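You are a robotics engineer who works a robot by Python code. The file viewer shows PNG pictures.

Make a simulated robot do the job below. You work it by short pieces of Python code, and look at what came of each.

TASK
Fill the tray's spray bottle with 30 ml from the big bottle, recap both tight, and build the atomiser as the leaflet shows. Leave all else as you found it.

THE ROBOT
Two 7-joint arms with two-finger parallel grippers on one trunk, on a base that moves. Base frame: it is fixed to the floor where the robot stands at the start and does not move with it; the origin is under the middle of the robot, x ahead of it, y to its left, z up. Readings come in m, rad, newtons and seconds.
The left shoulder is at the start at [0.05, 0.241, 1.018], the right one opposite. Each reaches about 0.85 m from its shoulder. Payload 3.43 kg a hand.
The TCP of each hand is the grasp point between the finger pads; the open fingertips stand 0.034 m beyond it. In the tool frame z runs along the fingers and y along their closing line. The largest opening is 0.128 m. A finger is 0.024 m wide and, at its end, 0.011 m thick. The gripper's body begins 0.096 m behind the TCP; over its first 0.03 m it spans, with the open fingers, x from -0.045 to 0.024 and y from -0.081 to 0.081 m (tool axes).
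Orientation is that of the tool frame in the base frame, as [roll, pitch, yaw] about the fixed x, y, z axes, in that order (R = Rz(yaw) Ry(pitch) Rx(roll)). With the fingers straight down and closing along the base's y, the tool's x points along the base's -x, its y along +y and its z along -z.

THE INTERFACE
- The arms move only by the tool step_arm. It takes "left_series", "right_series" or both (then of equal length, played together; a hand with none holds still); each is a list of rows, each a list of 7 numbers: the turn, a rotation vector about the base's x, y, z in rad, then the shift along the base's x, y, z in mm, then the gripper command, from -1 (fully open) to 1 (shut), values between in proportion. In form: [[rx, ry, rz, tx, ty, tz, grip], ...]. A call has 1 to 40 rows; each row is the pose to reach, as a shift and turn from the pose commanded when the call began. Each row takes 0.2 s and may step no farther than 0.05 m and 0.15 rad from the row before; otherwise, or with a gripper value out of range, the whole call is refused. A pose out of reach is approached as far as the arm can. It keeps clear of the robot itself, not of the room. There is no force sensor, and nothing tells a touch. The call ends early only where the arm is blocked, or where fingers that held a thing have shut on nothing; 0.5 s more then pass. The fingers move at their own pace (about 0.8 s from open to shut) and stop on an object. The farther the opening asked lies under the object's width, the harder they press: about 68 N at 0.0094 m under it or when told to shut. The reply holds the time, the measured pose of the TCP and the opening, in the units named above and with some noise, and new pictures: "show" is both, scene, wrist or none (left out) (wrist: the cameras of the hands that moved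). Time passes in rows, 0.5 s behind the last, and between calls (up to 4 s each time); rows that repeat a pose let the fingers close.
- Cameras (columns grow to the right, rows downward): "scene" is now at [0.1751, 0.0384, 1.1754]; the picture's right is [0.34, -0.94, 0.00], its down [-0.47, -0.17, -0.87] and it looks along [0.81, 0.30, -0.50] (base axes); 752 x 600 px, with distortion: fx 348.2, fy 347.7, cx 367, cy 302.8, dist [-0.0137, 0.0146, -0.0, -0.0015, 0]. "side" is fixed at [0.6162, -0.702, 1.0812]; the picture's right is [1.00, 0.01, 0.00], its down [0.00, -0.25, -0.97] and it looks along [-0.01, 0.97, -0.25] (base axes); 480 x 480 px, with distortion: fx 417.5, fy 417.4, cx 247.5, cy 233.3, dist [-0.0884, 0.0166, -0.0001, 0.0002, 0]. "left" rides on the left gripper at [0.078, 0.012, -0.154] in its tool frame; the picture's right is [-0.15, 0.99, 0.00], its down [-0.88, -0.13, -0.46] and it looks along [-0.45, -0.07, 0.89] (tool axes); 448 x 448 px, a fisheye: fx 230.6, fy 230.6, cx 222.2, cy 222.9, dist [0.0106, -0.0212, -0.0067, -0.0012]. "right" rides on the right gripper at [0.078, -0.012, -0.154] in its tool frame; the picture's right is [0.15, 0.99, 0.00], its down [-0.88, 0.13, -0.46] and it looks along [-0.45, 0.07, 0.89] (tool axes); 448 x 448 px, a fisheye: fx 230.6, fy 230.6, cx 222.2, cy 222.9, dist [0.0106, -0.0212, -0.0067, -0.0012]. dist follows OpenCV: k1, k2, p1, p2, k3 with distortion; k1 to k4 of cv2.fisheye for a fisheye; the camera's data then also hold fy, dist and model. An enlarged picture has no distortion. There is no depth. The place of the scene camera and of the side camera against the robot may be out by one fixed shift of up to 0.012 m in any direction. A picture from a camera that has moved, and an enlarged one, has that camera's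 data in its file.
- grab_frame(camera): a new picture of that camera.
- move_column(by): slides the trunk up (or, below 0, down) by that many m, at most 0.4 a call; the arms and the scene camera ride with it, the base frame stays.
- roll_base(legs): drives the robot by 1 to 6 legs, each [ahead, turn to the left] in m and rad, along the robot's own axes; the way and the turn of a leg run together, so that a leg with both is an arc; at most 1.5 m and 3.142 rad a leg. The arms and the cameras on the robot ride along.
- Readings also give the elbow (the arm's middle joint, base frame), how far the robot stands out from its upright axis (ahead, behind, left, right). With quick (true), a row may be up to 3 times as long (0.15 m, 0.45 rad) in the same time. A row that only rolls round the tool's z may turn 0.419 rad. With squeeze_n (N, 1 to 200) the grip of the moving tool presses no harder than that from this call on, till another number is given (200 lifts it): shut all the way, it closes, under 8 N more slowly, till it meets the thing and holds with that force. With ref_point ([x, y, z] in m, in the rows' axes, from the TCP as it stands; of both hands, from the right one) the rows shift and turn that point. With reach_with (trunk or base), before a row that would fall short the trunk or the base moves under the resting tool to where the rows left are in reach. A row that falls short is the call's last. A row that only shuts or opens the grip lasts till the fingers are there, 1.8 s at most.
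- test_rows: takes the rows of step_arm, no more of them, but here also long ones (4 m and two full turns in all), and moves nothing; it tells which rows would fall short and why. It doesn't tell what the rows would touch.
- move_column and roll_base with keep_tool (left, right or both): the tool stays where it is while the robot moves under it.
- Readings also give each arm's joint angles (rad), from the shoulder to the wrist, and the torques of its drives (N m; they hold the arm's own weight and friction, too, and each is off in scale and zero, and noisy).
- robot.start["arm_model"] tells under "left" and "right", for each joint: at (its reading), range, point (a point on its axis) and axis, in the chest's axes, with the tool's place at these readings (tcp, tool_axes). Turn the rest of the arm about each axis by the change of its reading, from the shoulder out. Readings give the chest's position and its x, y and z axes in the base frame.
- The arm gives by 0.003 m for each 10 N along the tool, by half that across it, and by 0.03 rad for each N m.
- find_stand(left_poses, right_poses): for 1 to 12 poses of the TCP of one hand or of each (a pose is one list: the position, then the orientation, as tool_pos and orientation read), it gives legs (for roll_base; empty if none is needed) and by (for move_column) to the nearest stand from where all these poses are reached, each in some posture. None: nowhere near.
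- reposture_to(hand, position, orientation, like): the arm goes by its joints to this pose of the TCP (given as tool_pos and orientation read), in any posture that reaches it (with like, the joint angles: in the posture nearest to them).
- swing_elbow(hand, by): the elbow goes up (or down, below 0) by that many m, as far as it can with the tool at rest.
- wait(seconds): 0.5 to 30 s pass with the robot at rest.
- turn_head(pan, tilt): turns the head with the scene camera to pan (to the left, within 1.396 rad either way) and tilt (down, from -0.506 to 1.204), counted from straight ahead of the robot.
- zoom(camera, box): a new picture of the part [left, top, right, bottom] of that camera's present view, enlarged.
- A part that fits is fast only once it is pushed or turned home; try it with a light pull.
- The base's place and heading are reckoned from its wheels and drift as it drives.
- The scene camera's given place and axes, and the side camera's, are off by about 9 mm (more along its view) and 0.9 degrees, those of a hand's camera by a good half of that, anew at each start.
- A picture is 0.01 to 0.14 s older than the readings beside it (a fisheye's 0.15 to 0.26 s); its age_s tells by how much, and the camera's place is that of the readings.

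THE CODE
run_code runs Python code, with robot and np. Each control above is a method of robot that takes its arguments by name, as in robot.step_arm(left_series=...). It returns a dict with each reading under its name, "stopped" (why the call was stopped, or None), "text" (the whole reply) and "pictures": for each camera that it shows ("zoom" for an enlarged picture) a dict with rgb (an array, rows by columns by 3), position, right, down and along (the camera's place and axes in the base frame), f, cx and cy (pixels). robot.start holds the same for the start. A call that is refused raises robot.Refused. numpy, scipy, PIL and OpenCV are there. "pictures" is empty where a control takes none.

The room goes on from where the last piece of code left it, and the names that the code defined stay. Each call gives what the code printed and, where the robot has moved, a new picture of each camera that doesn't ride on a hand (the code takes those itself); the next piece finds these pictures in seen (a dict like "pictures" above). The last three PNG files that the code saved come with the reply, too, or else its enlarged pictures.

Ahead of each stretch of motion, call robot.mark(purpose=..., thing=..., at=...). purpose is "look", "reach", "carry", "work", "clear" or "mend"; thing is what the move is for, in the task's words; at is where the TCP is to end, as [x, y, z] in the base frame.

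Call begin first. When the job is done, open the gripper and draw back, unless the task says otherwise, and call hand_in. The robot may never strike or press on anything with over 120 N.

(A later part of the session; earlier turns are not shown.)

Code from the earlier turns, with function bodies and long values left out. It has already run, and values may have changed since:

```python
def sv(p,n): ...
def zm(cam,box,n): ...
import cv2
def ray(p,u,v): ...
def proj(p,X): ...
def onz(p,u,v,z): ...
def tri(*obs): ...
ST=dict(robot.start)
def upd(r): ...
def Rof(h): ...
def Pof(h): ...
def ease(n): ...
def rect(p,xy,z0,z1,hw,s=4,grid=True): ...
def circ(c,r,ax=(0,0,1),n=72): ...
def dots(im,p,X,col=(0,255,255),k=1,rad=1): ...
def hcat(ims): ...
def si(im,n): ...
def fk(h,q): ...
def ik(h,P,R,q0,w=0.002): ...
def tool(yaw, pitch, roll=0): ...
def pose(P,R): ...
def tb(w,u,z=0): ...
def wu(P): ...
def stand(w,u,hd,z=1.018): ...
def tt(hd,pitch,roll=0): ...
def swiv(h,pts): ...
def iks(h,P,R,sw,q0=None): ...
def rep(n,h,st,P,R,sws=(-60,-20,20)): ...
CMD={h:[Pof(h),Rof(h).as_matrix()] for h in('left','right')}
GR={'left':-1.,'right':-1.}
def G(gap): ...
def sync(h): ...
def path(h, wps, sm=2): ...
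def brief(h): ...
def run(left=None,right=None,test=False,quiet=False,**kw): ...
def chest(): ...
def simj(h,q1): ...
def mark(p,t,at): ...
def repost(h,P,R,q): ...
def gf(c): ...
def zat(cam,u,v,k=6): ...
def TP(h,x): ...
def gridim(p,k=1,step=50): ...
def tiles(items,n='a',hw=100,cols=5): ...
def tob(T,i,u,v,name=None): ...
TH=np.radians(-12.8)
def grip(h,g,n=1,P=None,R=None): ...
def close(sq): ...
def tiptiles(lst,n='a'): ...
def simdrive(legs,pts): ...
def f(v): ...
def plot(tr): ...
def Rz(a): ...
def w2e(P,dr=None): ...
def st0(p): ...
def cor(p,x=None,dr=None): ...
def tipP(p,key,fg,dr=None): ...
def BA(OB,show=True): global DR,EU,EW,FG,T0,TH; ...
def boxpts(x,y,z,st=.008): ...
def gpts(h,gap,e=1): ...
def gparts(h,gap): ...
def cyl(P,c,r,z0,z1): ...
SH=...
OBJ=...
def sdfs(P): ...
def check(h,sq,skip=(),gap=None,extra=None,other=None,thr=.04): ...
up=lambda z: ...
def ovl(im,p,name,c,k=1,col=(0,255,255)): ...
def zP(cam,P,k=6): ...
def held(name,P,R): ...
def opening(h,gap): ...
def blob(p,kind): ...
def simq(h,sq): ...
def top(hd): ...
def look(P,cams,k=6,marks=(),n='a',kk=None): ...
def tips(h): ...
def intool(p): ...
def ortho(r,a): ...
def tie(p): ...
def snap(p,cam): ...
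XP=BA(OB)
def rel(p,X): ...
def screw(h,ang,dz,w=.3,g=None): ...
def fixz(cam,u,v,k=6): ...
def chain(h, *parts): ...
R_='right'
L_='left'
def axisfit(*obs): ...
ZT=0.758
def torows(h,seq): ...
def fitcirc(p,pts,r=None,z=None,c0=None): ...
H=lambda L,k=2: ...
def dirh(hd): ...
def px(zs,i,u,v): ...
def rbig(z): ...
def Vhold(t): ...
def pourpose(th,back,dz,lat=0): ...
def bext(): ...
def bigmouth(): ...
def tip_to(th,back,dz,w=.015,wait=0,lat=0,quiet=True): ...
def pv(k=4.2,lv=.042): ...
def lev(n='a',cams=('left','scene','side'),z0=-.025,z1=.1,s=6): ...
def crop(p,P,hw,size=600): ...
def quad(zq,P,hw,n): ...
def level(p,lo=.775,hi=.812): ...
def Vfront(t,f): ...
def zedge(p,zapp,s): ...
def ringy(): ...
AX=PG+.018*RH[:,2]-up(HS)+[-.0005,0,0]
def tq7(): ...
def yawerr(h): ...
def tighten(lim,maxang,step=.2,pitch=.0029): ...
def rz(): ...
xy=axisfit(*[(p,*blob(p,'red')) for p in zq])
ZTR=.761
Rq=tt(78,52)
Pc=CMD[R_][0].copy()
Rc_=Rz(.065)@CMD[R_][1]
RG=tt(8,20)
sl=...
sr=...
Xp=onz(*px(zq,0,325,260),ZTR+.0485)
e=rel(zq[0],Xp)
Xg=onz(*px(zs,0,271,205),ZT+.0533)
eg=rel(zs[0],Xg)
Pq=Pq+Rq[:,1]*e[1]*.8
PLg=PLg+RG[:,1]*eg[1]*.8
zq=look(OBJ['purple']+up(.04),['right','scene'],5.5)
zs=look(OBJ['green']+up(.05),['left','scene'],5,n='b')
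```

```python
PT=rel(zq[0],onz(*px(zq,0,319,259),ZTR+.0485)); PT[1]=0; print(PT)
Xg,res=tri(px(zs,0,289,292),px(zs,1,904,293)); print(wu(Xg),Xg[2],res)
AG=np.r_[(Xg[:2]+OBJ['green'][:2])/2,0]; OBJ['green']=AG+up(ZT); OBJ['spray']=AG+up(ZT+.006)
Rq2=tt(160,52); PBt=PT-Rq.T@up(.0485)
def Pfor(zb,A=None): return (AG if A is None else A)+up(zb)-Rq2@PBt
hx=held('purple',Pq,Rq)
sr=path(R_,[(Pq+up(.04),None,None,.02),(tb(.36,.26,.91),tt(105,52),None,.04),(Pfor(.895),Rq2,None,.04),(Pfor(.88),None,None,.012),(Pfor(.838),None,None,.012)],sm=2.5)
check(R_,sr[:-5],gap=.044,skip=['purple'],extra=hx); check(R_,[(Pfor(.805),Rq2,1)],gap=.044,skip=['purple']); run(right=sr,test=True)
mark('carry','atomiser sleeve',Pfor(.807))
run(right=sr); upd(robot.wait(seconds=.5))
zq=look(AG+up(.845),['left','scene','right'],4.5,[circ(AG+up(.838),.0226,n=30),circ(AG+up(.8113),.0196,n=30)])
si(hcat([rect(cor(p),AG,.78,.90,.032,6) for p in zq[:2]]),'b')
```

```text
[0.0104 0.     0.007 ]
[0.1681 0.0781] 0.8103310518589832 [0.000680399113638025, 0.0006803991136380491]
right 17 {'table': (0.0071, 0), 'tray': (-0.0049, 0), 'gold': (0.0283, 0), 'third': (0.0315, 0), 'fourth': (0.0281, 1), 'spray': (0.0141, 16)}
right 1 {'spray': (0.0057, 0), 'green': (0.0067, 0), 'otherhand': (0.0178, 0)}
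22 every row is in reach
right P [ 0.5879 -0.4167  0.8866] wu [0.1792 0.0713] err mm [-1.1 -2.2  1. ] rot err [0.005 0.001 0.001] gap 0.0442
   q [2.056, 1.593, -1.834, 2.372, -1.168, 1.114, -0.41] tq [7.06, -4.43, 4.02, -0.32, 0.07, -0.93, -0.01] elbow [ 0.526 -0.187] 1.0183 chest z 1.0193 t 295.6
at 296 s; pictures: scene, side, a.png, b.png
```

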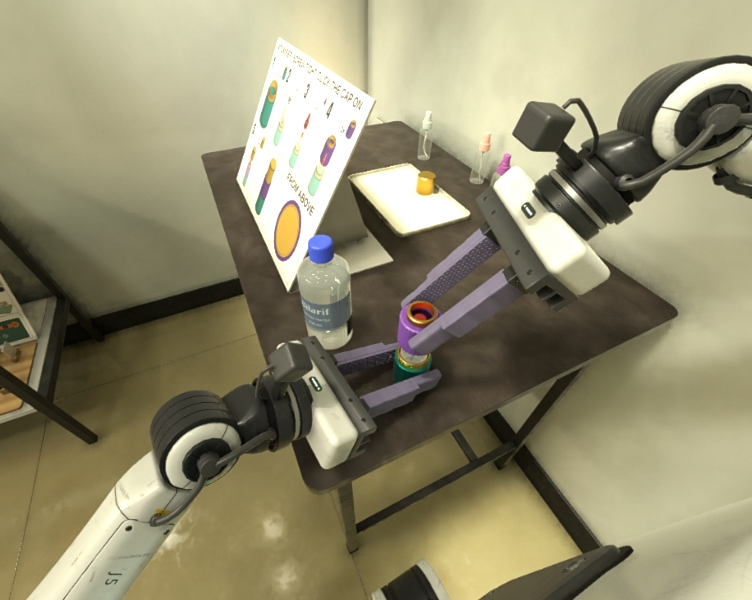

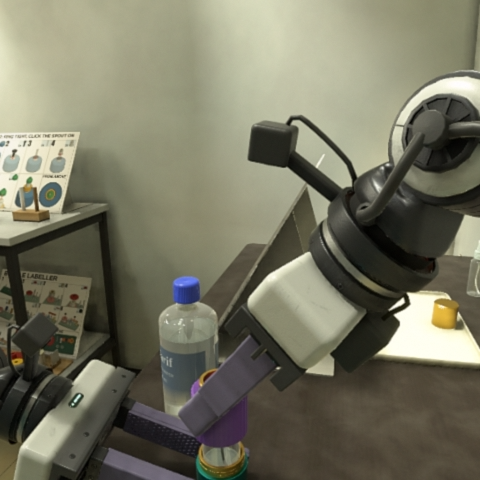

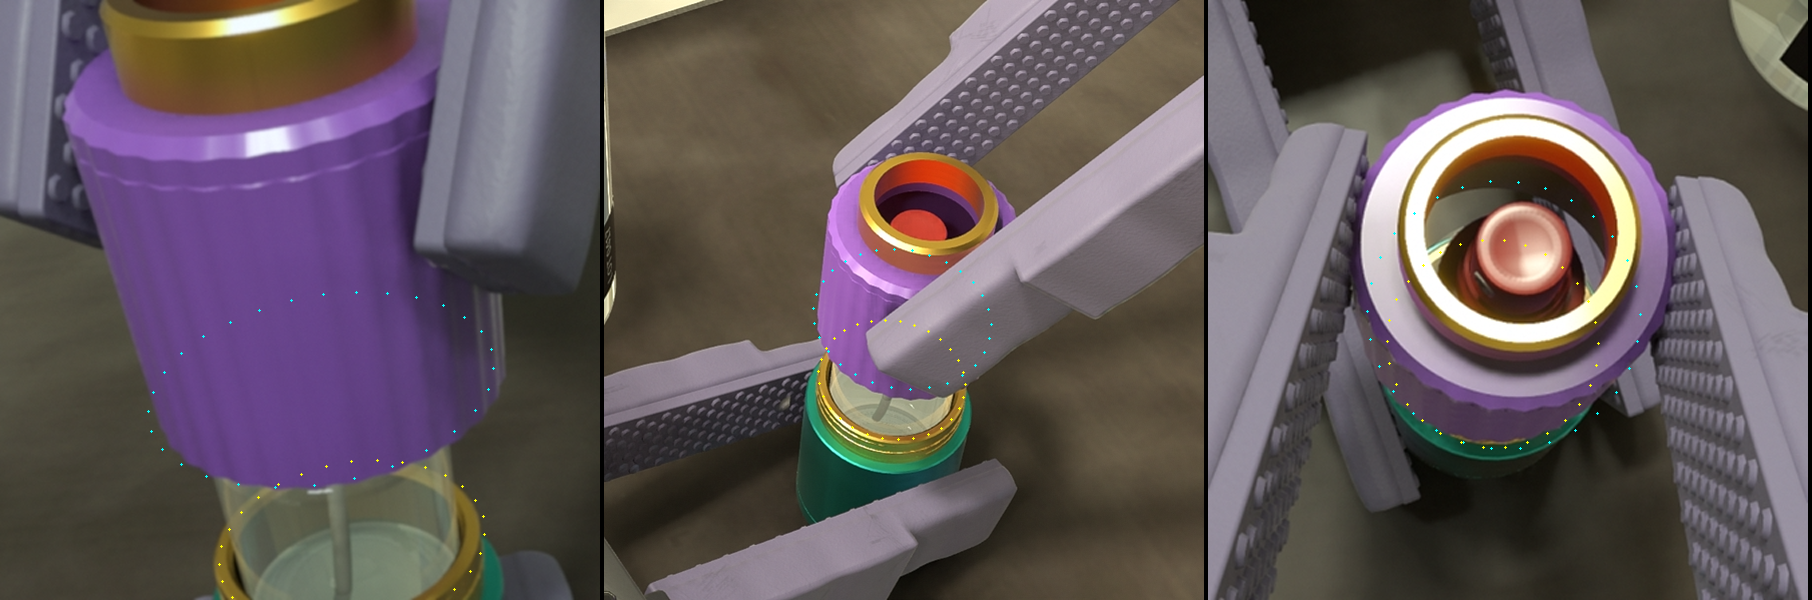

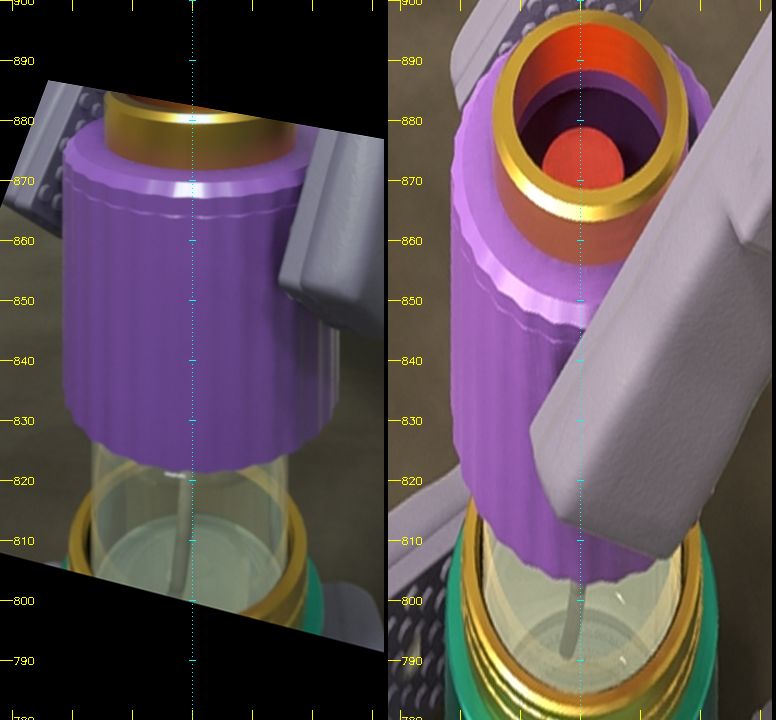

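```python
A4=AG+dirh(0)*.0002+dirh(90)*.0021
run(right=path(R_,[(Pfor(.835,A4),None,None,.004),(Pfor(.8175,A4),None,None,.007)],sm=1.5))
zq=look(AG+up(.83),['left','scene','right'],4.2)
si(hcat([rect(cor(p),AG,.77,.89,.032,6) for p in zq[:2]]),'b')
```

```text
right P [ 0.5878 -0.4136  0.8656] wu [0.1785 0.0743] err mm [-1.8 -1.1  0.5] rot err [0.003 0.001 0.001] gap 0.0442
   q [2.007, 1.593, -1.866, 2.374, -1.215, 1.061, -0.431] tq [7.82, -4.74, 4.06, -0.14, 0.19, -0.76, -0.04] elbow [ 0.526 -0.185] 1.0188 chest z 1.0193 t 297.5
at 298 s; pictures: scene, side, a.png, b.png
```

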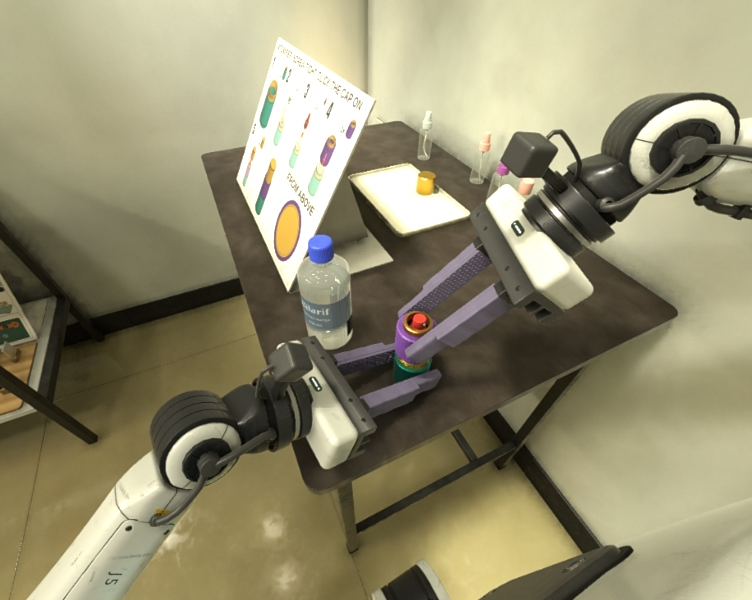

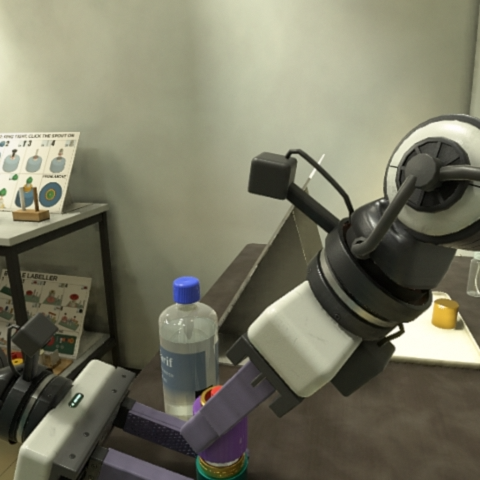

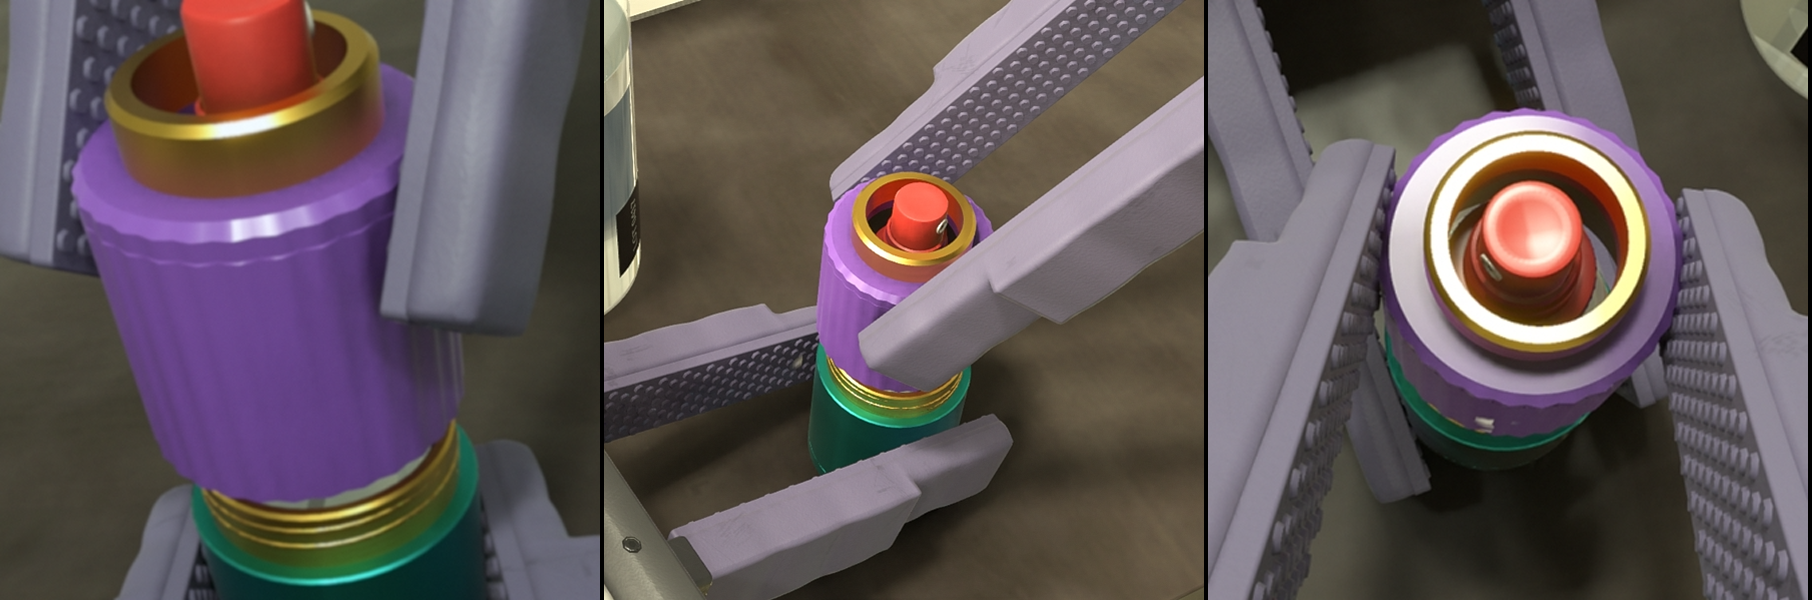

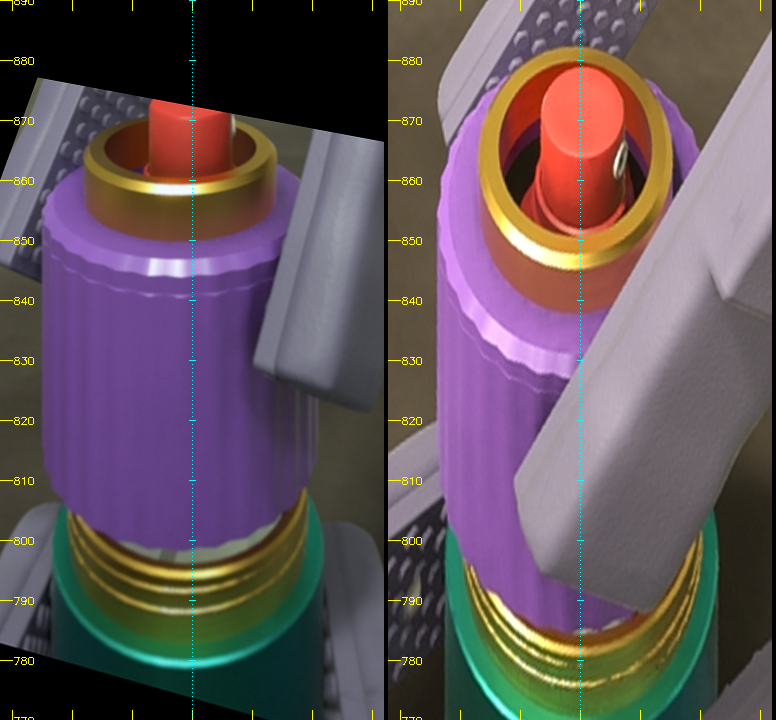

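```python
A4=A4+dirh(0)*.00015-dirh(90)*.001
run(right=path(R_,[(Pfor(.816,A4),None,None,.002),(Pfor(.8045,A4),None,None,.004)],sm=1.5)); brief(L_)
zq=look(AG+up(.825),['left','scene','right'],4.2)
si(hcat([rect(cor(p),AG,.77,.89,.032,6) for p in zq[:2]]),'b')
```

```text
right P [ 0.5894 -0.4136  0.8647] wu [0.1801 0.0746] err mm [-0.1 -0.1 12.6] rot err [0.014 0.018 0.003] gap 0.0442
   q [1.988, 1.611, -1.871, 2.372, -1.211, 1.035, -0.461] tq [-2.28, -4.52, -1.59, 0.66, -1.49, 3.41, -0.19] elbow [ 0.527 -0.191] 1.0166 chest z 1.0189 t 299.7
left P [ 0.5646 -0.4077  0.7864] wu [0.1546 0.0755] err mm [-0.7 -1.6  0.1] rot err [ 0.001 -0.001  0.005] gap 0.044
   q [0.494, 0.161, -0.972, 1.904, -2.161, 0.855, -0.415] tq [8.91, -4.34, 3.25, 6.19, 0.54, -0.73, 0.05] elbow [-0.308 -0.094] 0.7535 chest z 1.0189 t 299.7
at 300 s; pictures: scene, side, a.png, b.png
```

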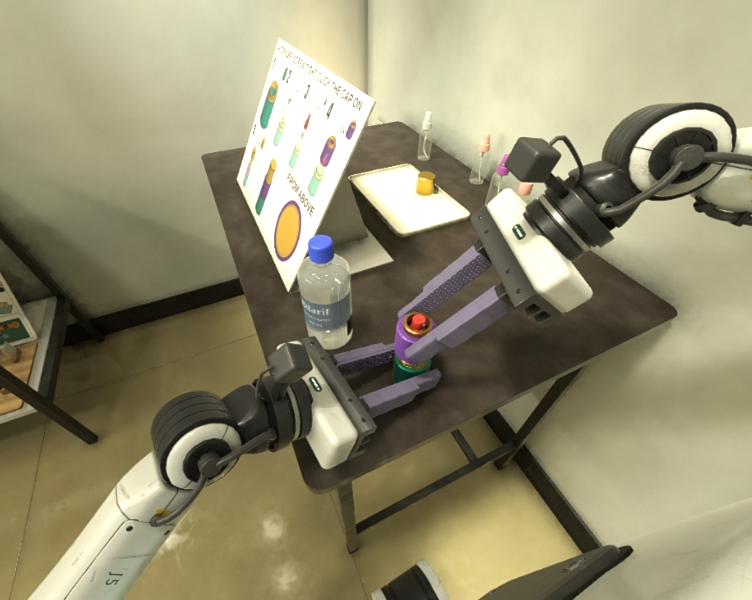

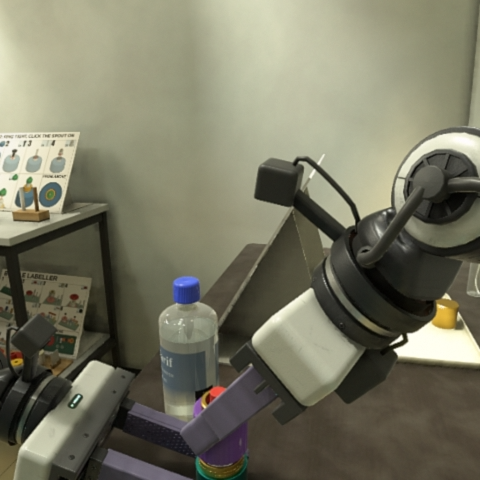

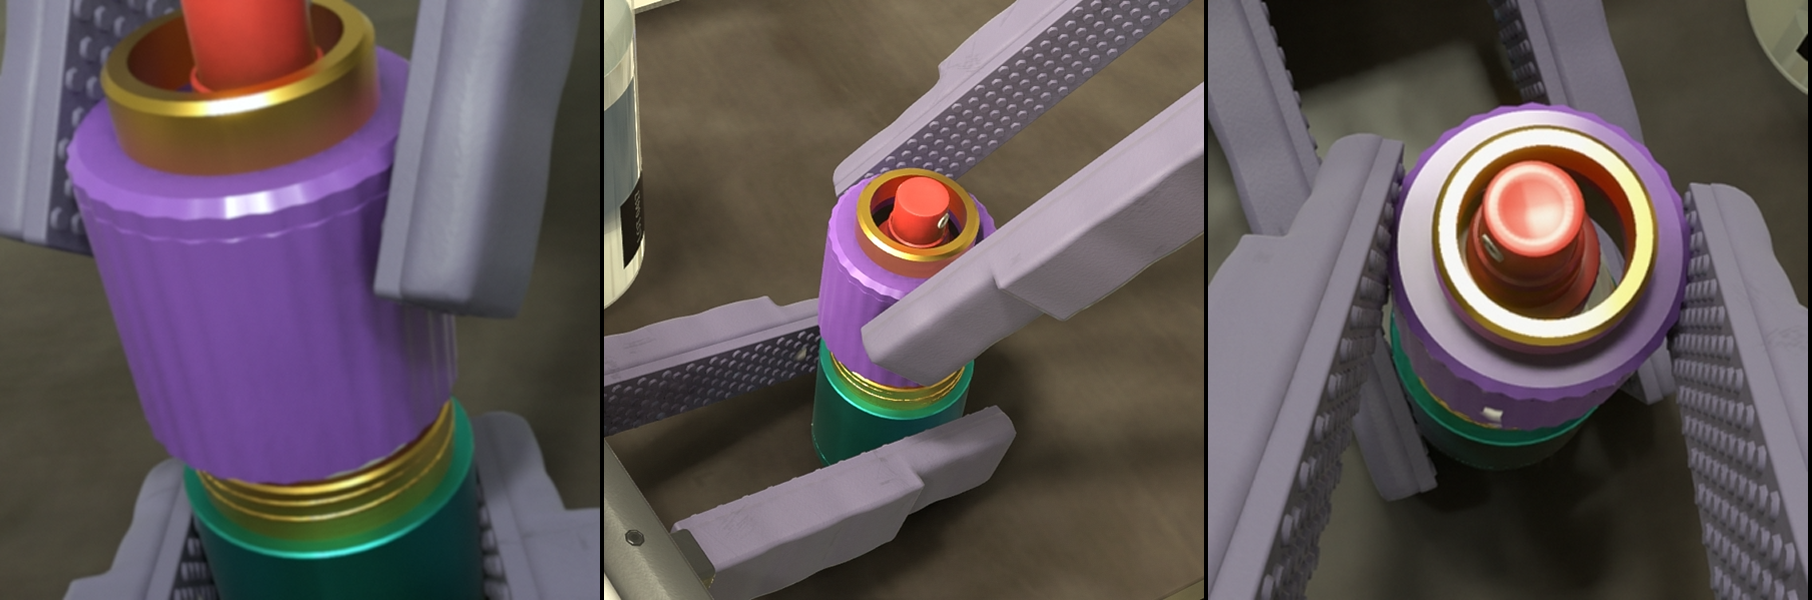

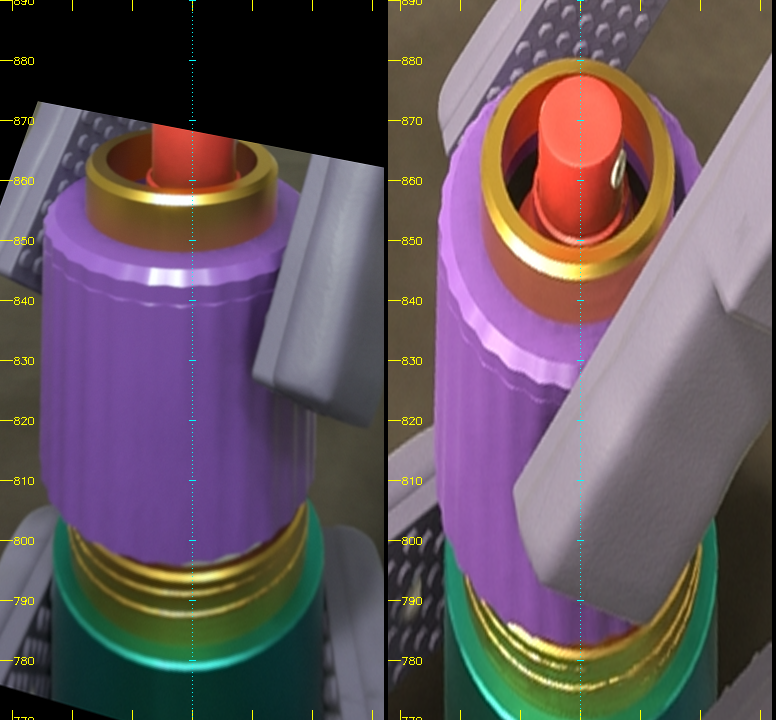

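```python
mark('mend','atomiser sleeve',Pfor(.8185,A4))
run(right=path(R_,[(Pfor(.819,A4),None,None,.006)],sm=1.5)); upd(robot.wait(seconds=.5))
def al(z0=.78,z1=.89):
    zq=[zP('left',AG+up(.838),3.6),zP('scene',AG+up(.835),6),zP('right',AG+up(.86),6),zP('side',AG+up(.84),5)]
    si(hcat([rect(cor(p),AG,z0,z1,.027,8) for p in zq[:3]]),'b'); return zq
zq=al()
for p in zq: d=AG-cor(p)['position']; print(p['cam'],np.degrees(np.arctan2(d[1],d[0])-TH))
```

```text
right P [ 0.5896 -0.4127  0.8675] wu [0.1801 0.0755] err mm [0.1 0.8 0.9] rot err [ 0.001 -0.001  0.003] gap 0.0442
   q [1.997, 1.593, -1.85, 2.372, -1.211, 1.065, -0.435] tq [7.5, -3.37, 3.91, -0.18, 0.18, -0.85, -0.16] elbow [ 0.528 -0.188] 1.0204 chest z 1.0191 t 301.4
left 13.04299525011463
scene 52.62964094054743
right 150.22908532848942
side 108.13959960291332
at 302 s; pictures: scene, side, b.png
```

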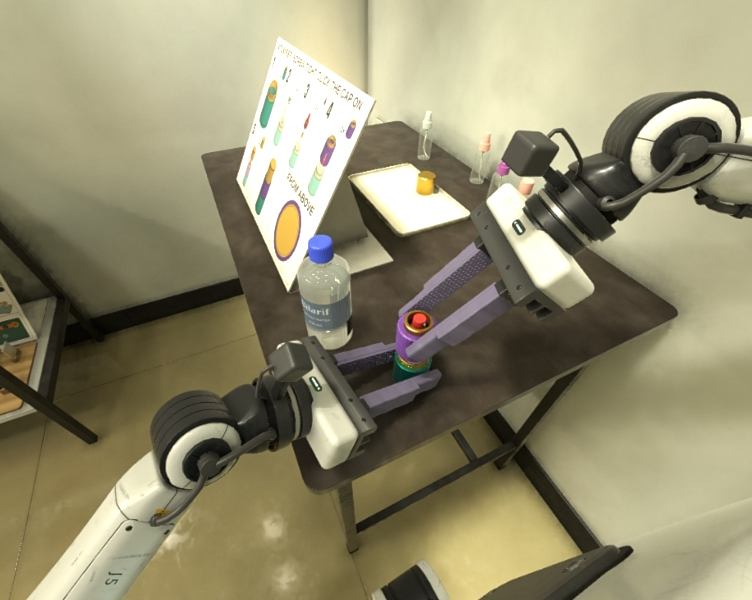

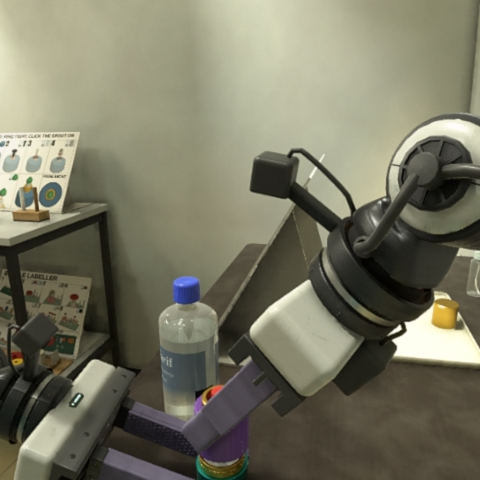

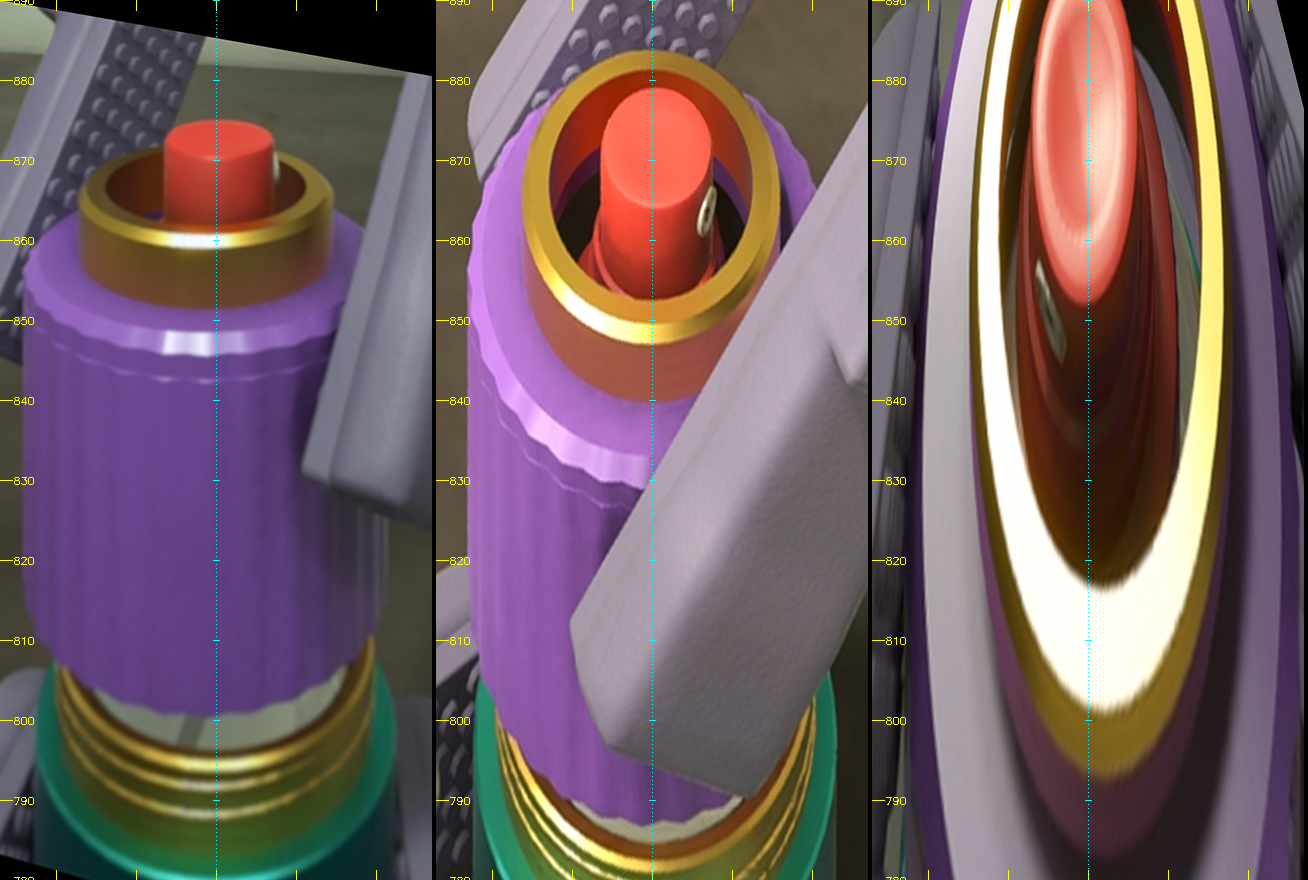

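```python
A4=A4-dirh(0)*.0008-dirh(90)*.0017
run(right=path(R_,[(Pfor(.8178,A4),None,None,.002)],sm=1)); upd(robot.wait(seconds=.5))
zq=al()
```

```text
right P [ 0.588  -0.4143  0.8661] wu [0.1788 0.0736] err mm [-0.4  0.7  0.7] rot err [ 0.003 -0.001  0.003] gap 0.0442
   q [1.997, 1.599, -1.848, 2.382, -1.215, 1.065, -0.428] tq [6.59, -3.83, 4.16, 0.11, 0.04, -0.96, -0.02] elbow [ 0.526 -0.191] 1.0201 chest z 1.0192 t 302.8
at 303 s; pictures: scene, side, b.png
```

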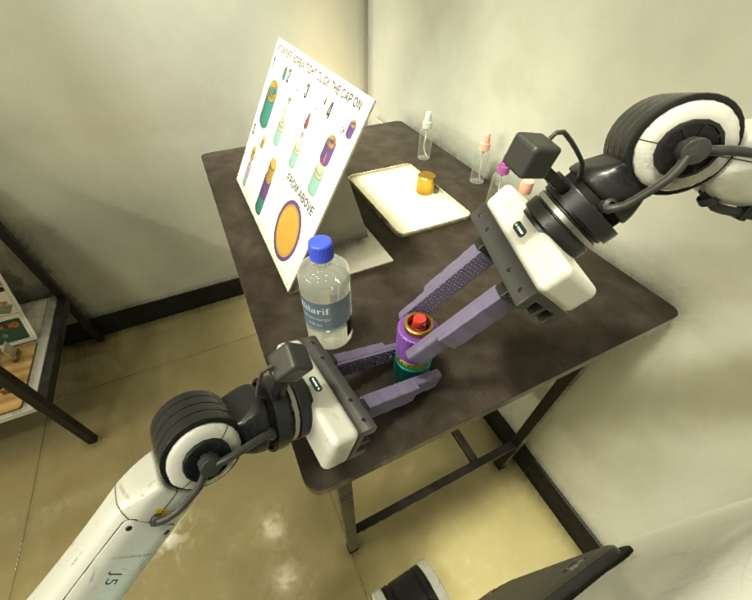

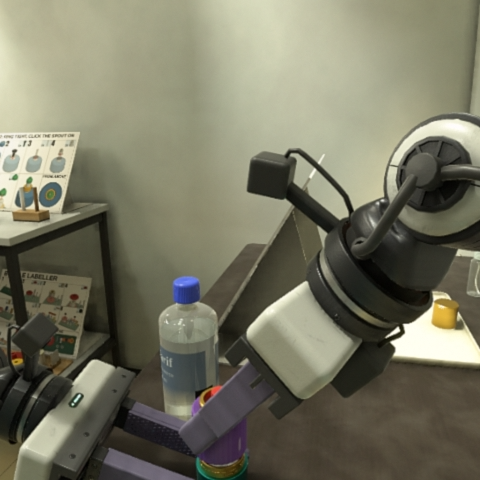

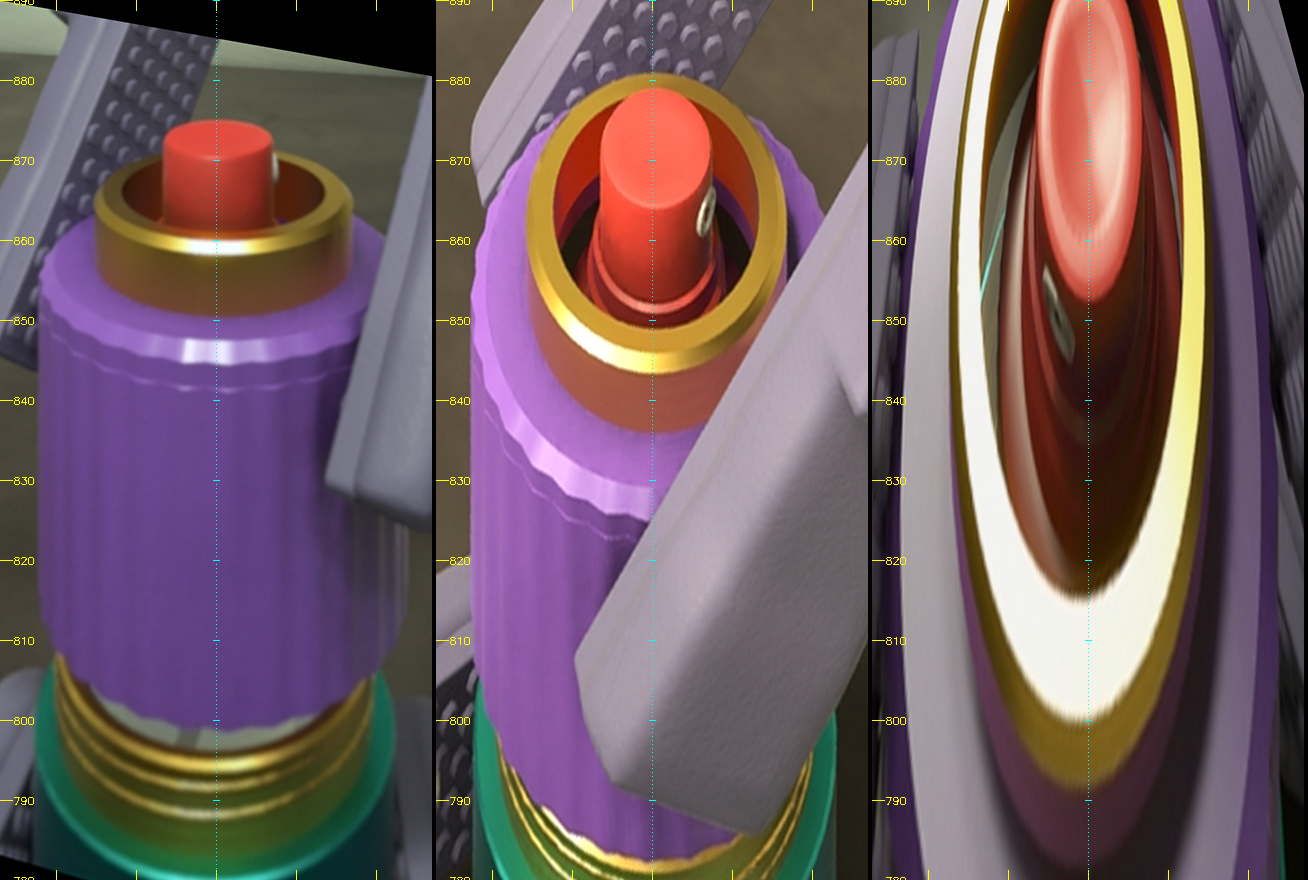

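```python
A4=A4+dirh(0)*.00035+dirh(90)*.0005
def descend(fn,zs,lim):
    for z in zs:
        run(right=[(fn(z),CMD[R_][1],1.)],quiet=True); t=ST['right_joint torques']; print(round(z,4),'err',np.round((Pof(R_)-CMD[R_][0])*1e3,1),t)
        if lim(t): break
    return z
mark('carry','atomiser sleeve',Pfor(.807,A4))
zl=descend(lambda z:Pfor(z,A4),[.8172,.8135,.810,.807,.8045],lambda t:t[5]>-.1)
zq=al()
```

```text
0.8172 err [-0.1 -0.3  1.5] [6.78, -4.92, 3.96, -0.08, 0.13, -0.87, -0.13]
0.8135 err [0.1 0.3 1.7] [6.64, -3.42, 3.99, 0.11, 0.05, -0.96, -0.08]
0.81 err [ 0.6 -0.8  1.1] [7.0, -3.42, 4.0, 0.05, 0.07, -0.88, -0.02]
0.807 err [-0.7  0.4  1.6] [5.96, -4.63, 3.62, 0.02, 0.06, -0.21, 0.06]
0.8045 err [-0.7  0.3  4. ] [3.65, -3.97, 2.35, 0.1, -0.24, 0.05, -0.09]
at 306 s; pictures: scene, side, b.png
```

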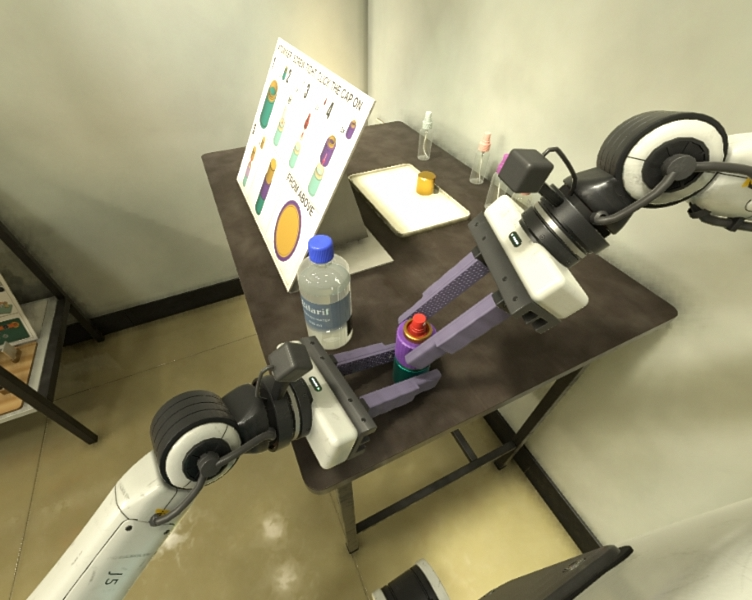

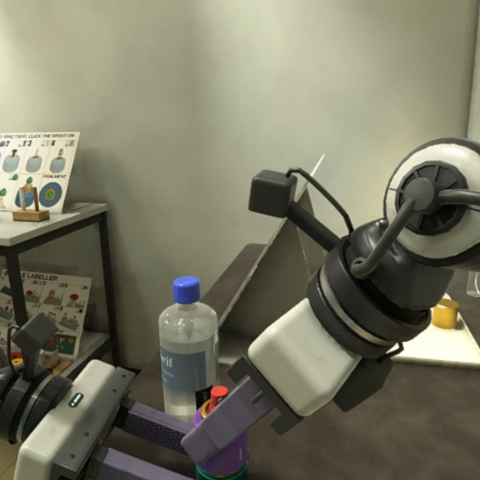

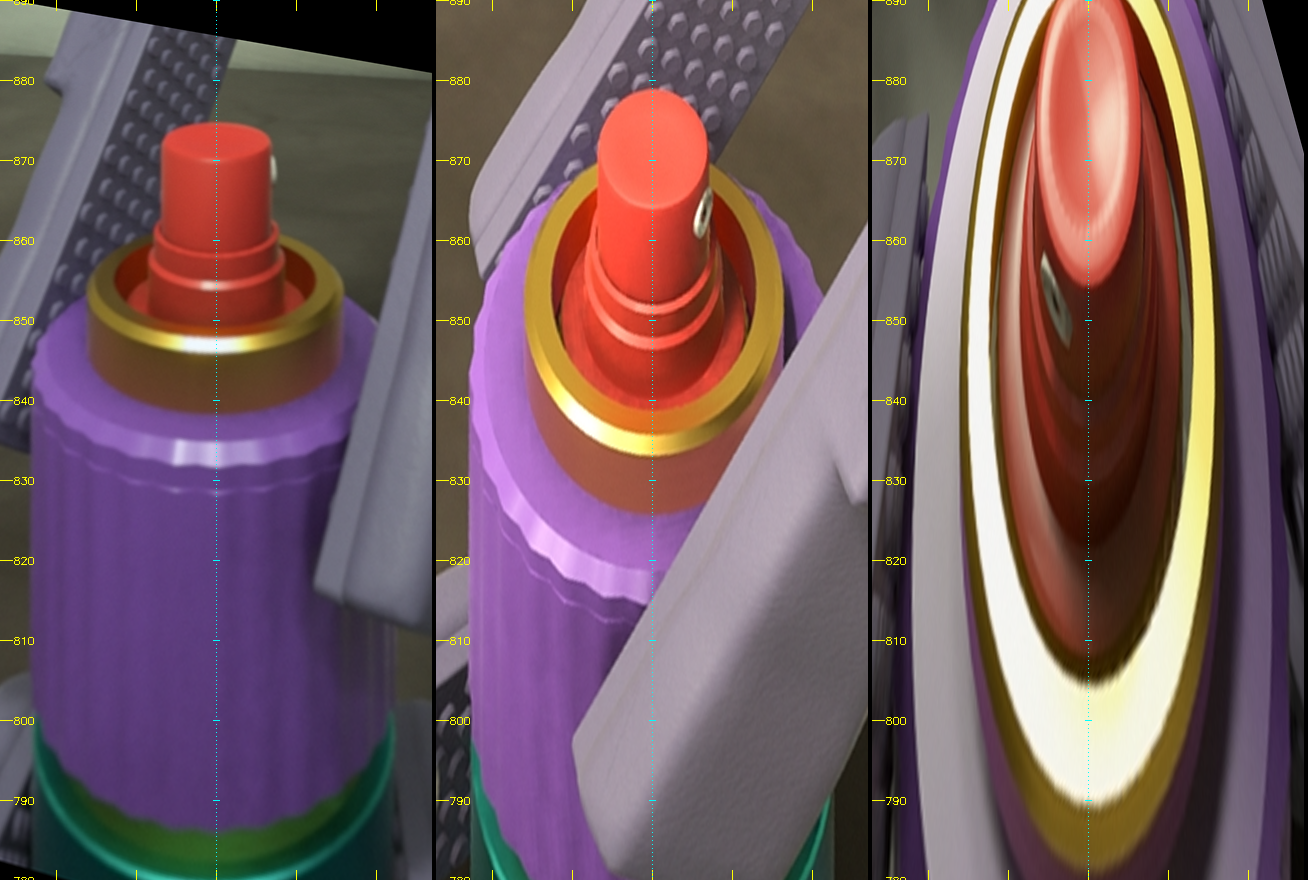

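```python
import inspect
print(AG,A4,wu(AG),CMD,GR)
print(OBJ,SH)
```

```text
[ 0.5783 -0.408   0.    ] [ 0.5782 -0.4081  0.    ] [0.1681 0.0779] {'left': [array([ 0.5653, -0.4061,  0.7863]), array([[ 0.3414, -0.0578,  0.9381],
       [-0.0198, -0.9983, -0.0543],
       [ 0.9397, -0.    , -0.342 ]])], 'right': [array([ 0.5888, -0.4146,  0.8521]), array([[-0.6732,  0.5197, -0.526 ],
       [ 0.4096,  0.8543,  0.32  ],
       [ 0.6157,  0.    , -0.788 ]])]} {'left': 1.0, 'right': 1.0}
{'spray': array([ 0.5783, -0.408 ,  0.764 ]), 'green': array([ 0.5783, -0.408 ,  0.758 ]), 'purple': array([ 0.8963, -0.1312,  0.761 ]), 'gold': array([ 0.916 , -0.0629,  0.761 ]), 'third': array([ 0.9956, -0.1985,  0.759 ]), 'pink': array([ 1.0522, -0.0935,  0.759 ]), 'white': array([1.0432, 0.0663, 0.759 ]), 'fourth': array([ 0.9793, -0.26  ,  0.759 ]), 'big': array([ 0.5307, -0.2852,  0.758 ])} {'big': [(0.032, 0, 0.13), (0.0145, 0.13, 0.164)], 'spray': [(0.0163, 0, 0.072), (0.012, 0.072, 0.09), (0.009, 0.09, 0.111)], 'green': [(0.0226, 0, 0.046), (0.02, 0.046, 0.054)], 'purple': [(0.0228, 0, 0.041), (0.016, 0.041, 0.049)], 'gold': [(0.02, 0, 0.04)], 'third': [(0.018, 0, 0.13)], 'pink': [(0.018, 0, 0.13)], 'white': [(0.018, 0, 0.13)], 'blue': [(0.0145, 0, 0.021)], 'fourth': [(0.018, 0, 0.13)]}
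at 306 s; pictures: none, as the robot has not moved
```

```python
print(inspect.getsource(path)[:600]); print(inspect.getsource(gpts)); print(PBt, Rq2@PBt)
brief(L_);brief(R_)
zq=al()
si(gf('scene')['rgb'],'a')
si(hcat([gf('left')['rgb'],gf('right')['rgb'],gf('side')['rgb']]),'c')
```

```text
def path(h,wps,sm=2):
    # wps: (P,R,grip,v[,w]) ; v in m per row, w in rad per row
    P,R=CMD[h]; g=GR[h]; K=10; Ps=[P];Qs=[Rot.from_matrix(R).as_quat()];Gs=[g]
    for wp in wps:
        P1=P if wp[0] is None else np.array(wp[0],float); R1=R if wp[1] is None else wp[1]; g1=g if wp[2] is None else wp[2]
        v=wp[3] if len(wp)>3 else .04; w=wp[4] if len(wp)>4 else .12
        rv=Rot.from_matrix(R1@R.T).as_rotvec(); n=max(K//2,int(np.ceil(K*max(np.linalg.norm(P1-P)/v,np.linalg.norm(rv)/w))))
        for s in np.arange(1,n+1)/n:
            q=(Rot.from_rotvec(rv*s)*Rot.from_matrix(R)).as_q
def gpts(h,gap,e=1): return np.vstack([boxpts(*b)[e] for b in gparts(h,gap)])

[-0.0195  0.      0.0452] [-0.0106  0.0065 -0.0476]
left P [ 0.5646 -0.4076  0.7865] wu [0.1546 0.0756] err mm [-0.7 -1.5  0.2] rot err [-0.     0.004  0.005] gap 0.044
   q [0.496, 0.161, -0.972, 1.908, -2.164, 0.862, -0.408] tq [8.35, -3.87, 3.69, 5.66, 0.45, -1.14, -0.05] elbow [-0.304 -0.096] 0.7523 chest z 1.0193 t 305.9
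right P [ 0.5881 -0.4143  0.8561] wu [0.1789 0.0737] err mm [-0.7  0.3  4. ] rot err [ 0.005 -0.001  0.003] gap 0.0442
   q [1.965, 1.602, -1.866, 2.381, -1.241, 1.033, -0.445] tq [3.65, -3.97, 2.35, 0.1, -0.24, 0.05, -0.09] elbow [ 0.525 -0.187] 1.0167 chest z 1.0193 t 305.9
at 306 s; pictures: b.png, a.png, c.png
```

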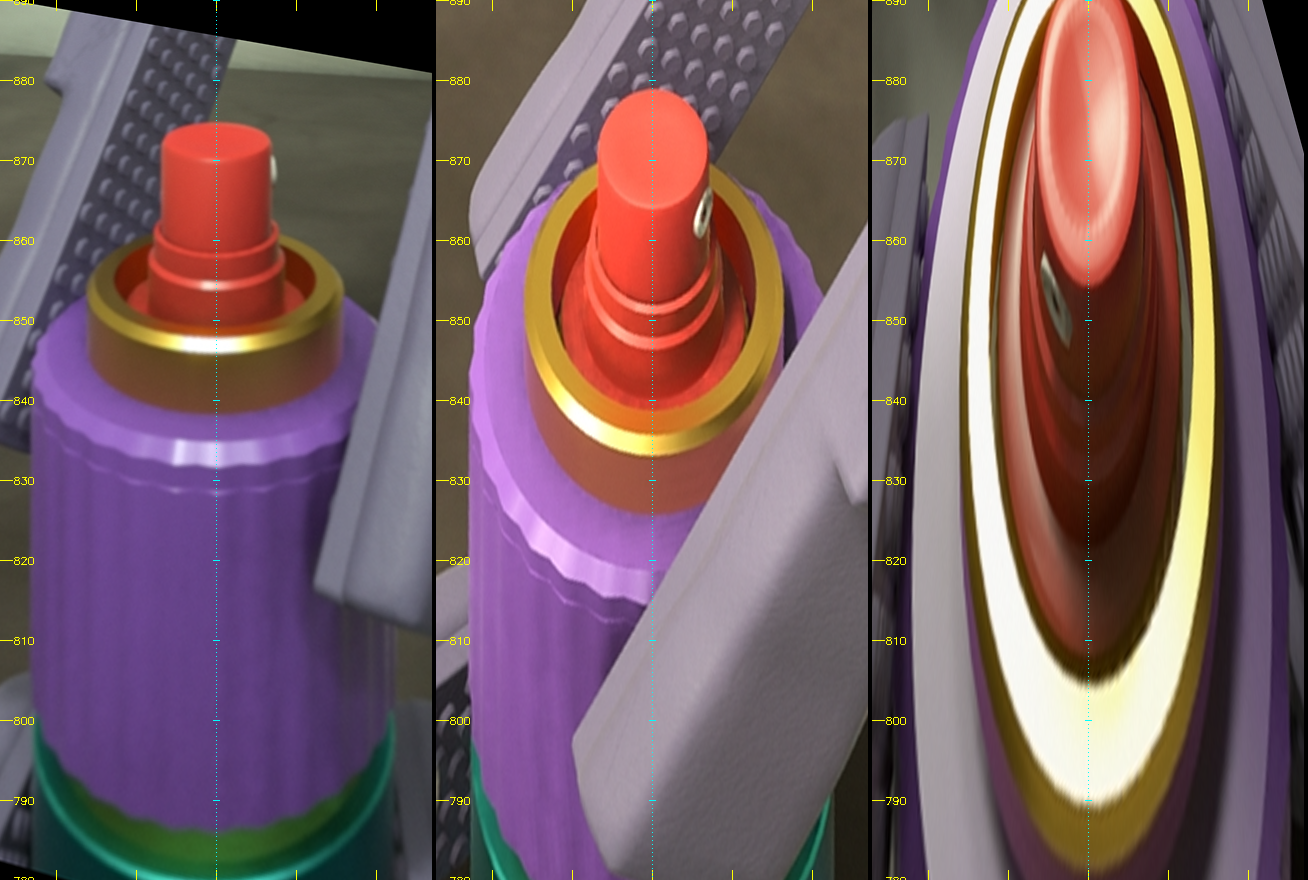

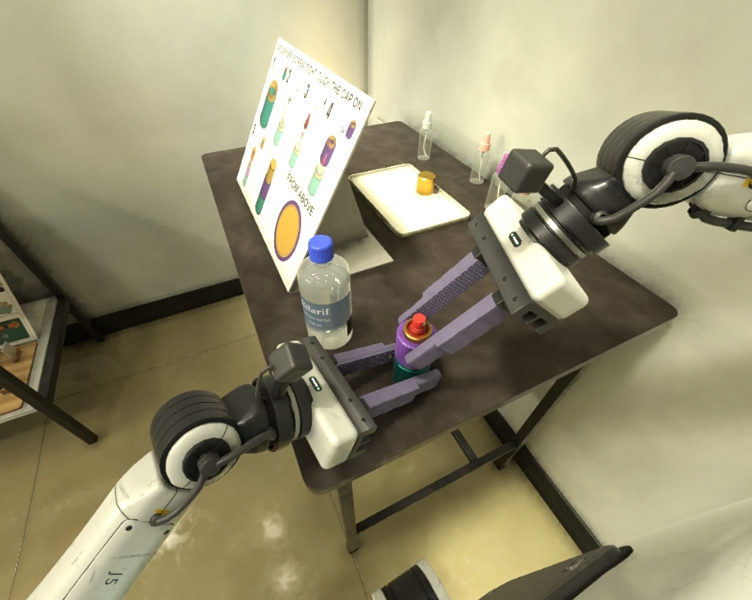

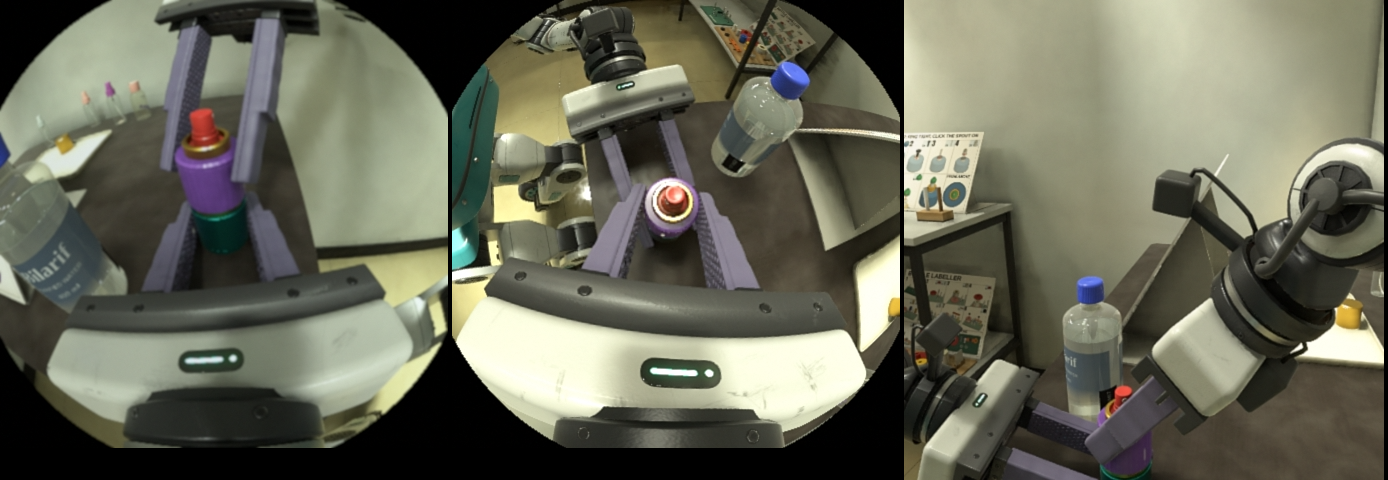

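```python
p=zat('scene',300,165,2.3); si(cv2.resize(p['rgb'],None,fx=1.6,fy=1.6,interpolation=cv2.INTER_CUBIC),'a')
OBJ['purple']=AG+up(.807)
print(robot.start['arm_model']['right']['joints'][6] if 'joints' in robot.start['arm_model']['right'] else robot.start['arm_model']['right'])
P0,R0=CMD[R_]
for hd in (200,260,314):
    sq=path(R_,[(P0+up(.004),R0,G(.07),.01),(AG+up(.875),top(200),G(.07),.02,.13),(AG+up(.856),top(hd),G(.07),.02,.13)])
    check(R_,sq); simq(R_,sq)
```

```text
{'at': [1.93557, 0.22567, -1.13499, 1.78495, -1.07565, 1.9628, -1.40132], 'range': [[-1.15192, 2.96706], [-0.40143, 2.56563], [-2.56563, 2.56563], [0.03491, 2.51327], [-2.86234, 2.86234], [-2.00713, 2.00713], [-3.00197, 3.00197]], 'point': [[0.05, -0.1768, 0.0], [0.05, -0.2412, 0.0], [0.1347, -0.262, 0.0323], [0.333, -0.2928, 0.1171], [0.3361, -0.206, 0.1626], [0.3043, -0.0202, 0.2406], [0.3043, -0.0202, 0.1856]], 'axis': [[0.0, -1.0, 0.0], [0.3568, 0.0, -0.9342], [0.9105, -0.2237, 0.3477], [-0.4116, -0.4114, 0.8132], [-0.1555, 0.9109, 0.3821], [-0.9857, -0.1684, 0.0002], [-0.0002, 0.0001, -1.0]], 'slides': [False, False, False, False, False, False, False], 'tcp': [0.3043, -0.0201, 0.0046], 'tool_axes': [[-1.0, 0.0002, 0.0002], [0.0002, 1.0, 0.0001], [-0.0002, 0.0001, -1.0]]}
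right 11 {'spray': (-0.0028, 0), 'green': (0.0076, 0), 'purple': (-0.0093, 0), 'otherhand': (0.0191, 10)}
q [ 2.04  0.96 -1.84  2.21 -1.28  1.51 -0.65] 0.0
right 18 {'spray': (-0.0026, 0), 'green': (0.0076, 0), 'purple': (-0.0091, 0), 'otherhand': (0.0123, 17)}
q [ 1.98  0.96 -1.77  2.21 -1.3   1.55 -1.69] 0.0
right 26 {'spray': (-0.003, 0), 'green': (0.0075, 0), 'purple': (-0.0095, 0), 'otherhand': (0.0115, 25)}
q [ 1.92  0.97 -1.7   2.21 -1.31  1.58 -2.62] 0.0
at 306 s; pictures: a.png
```

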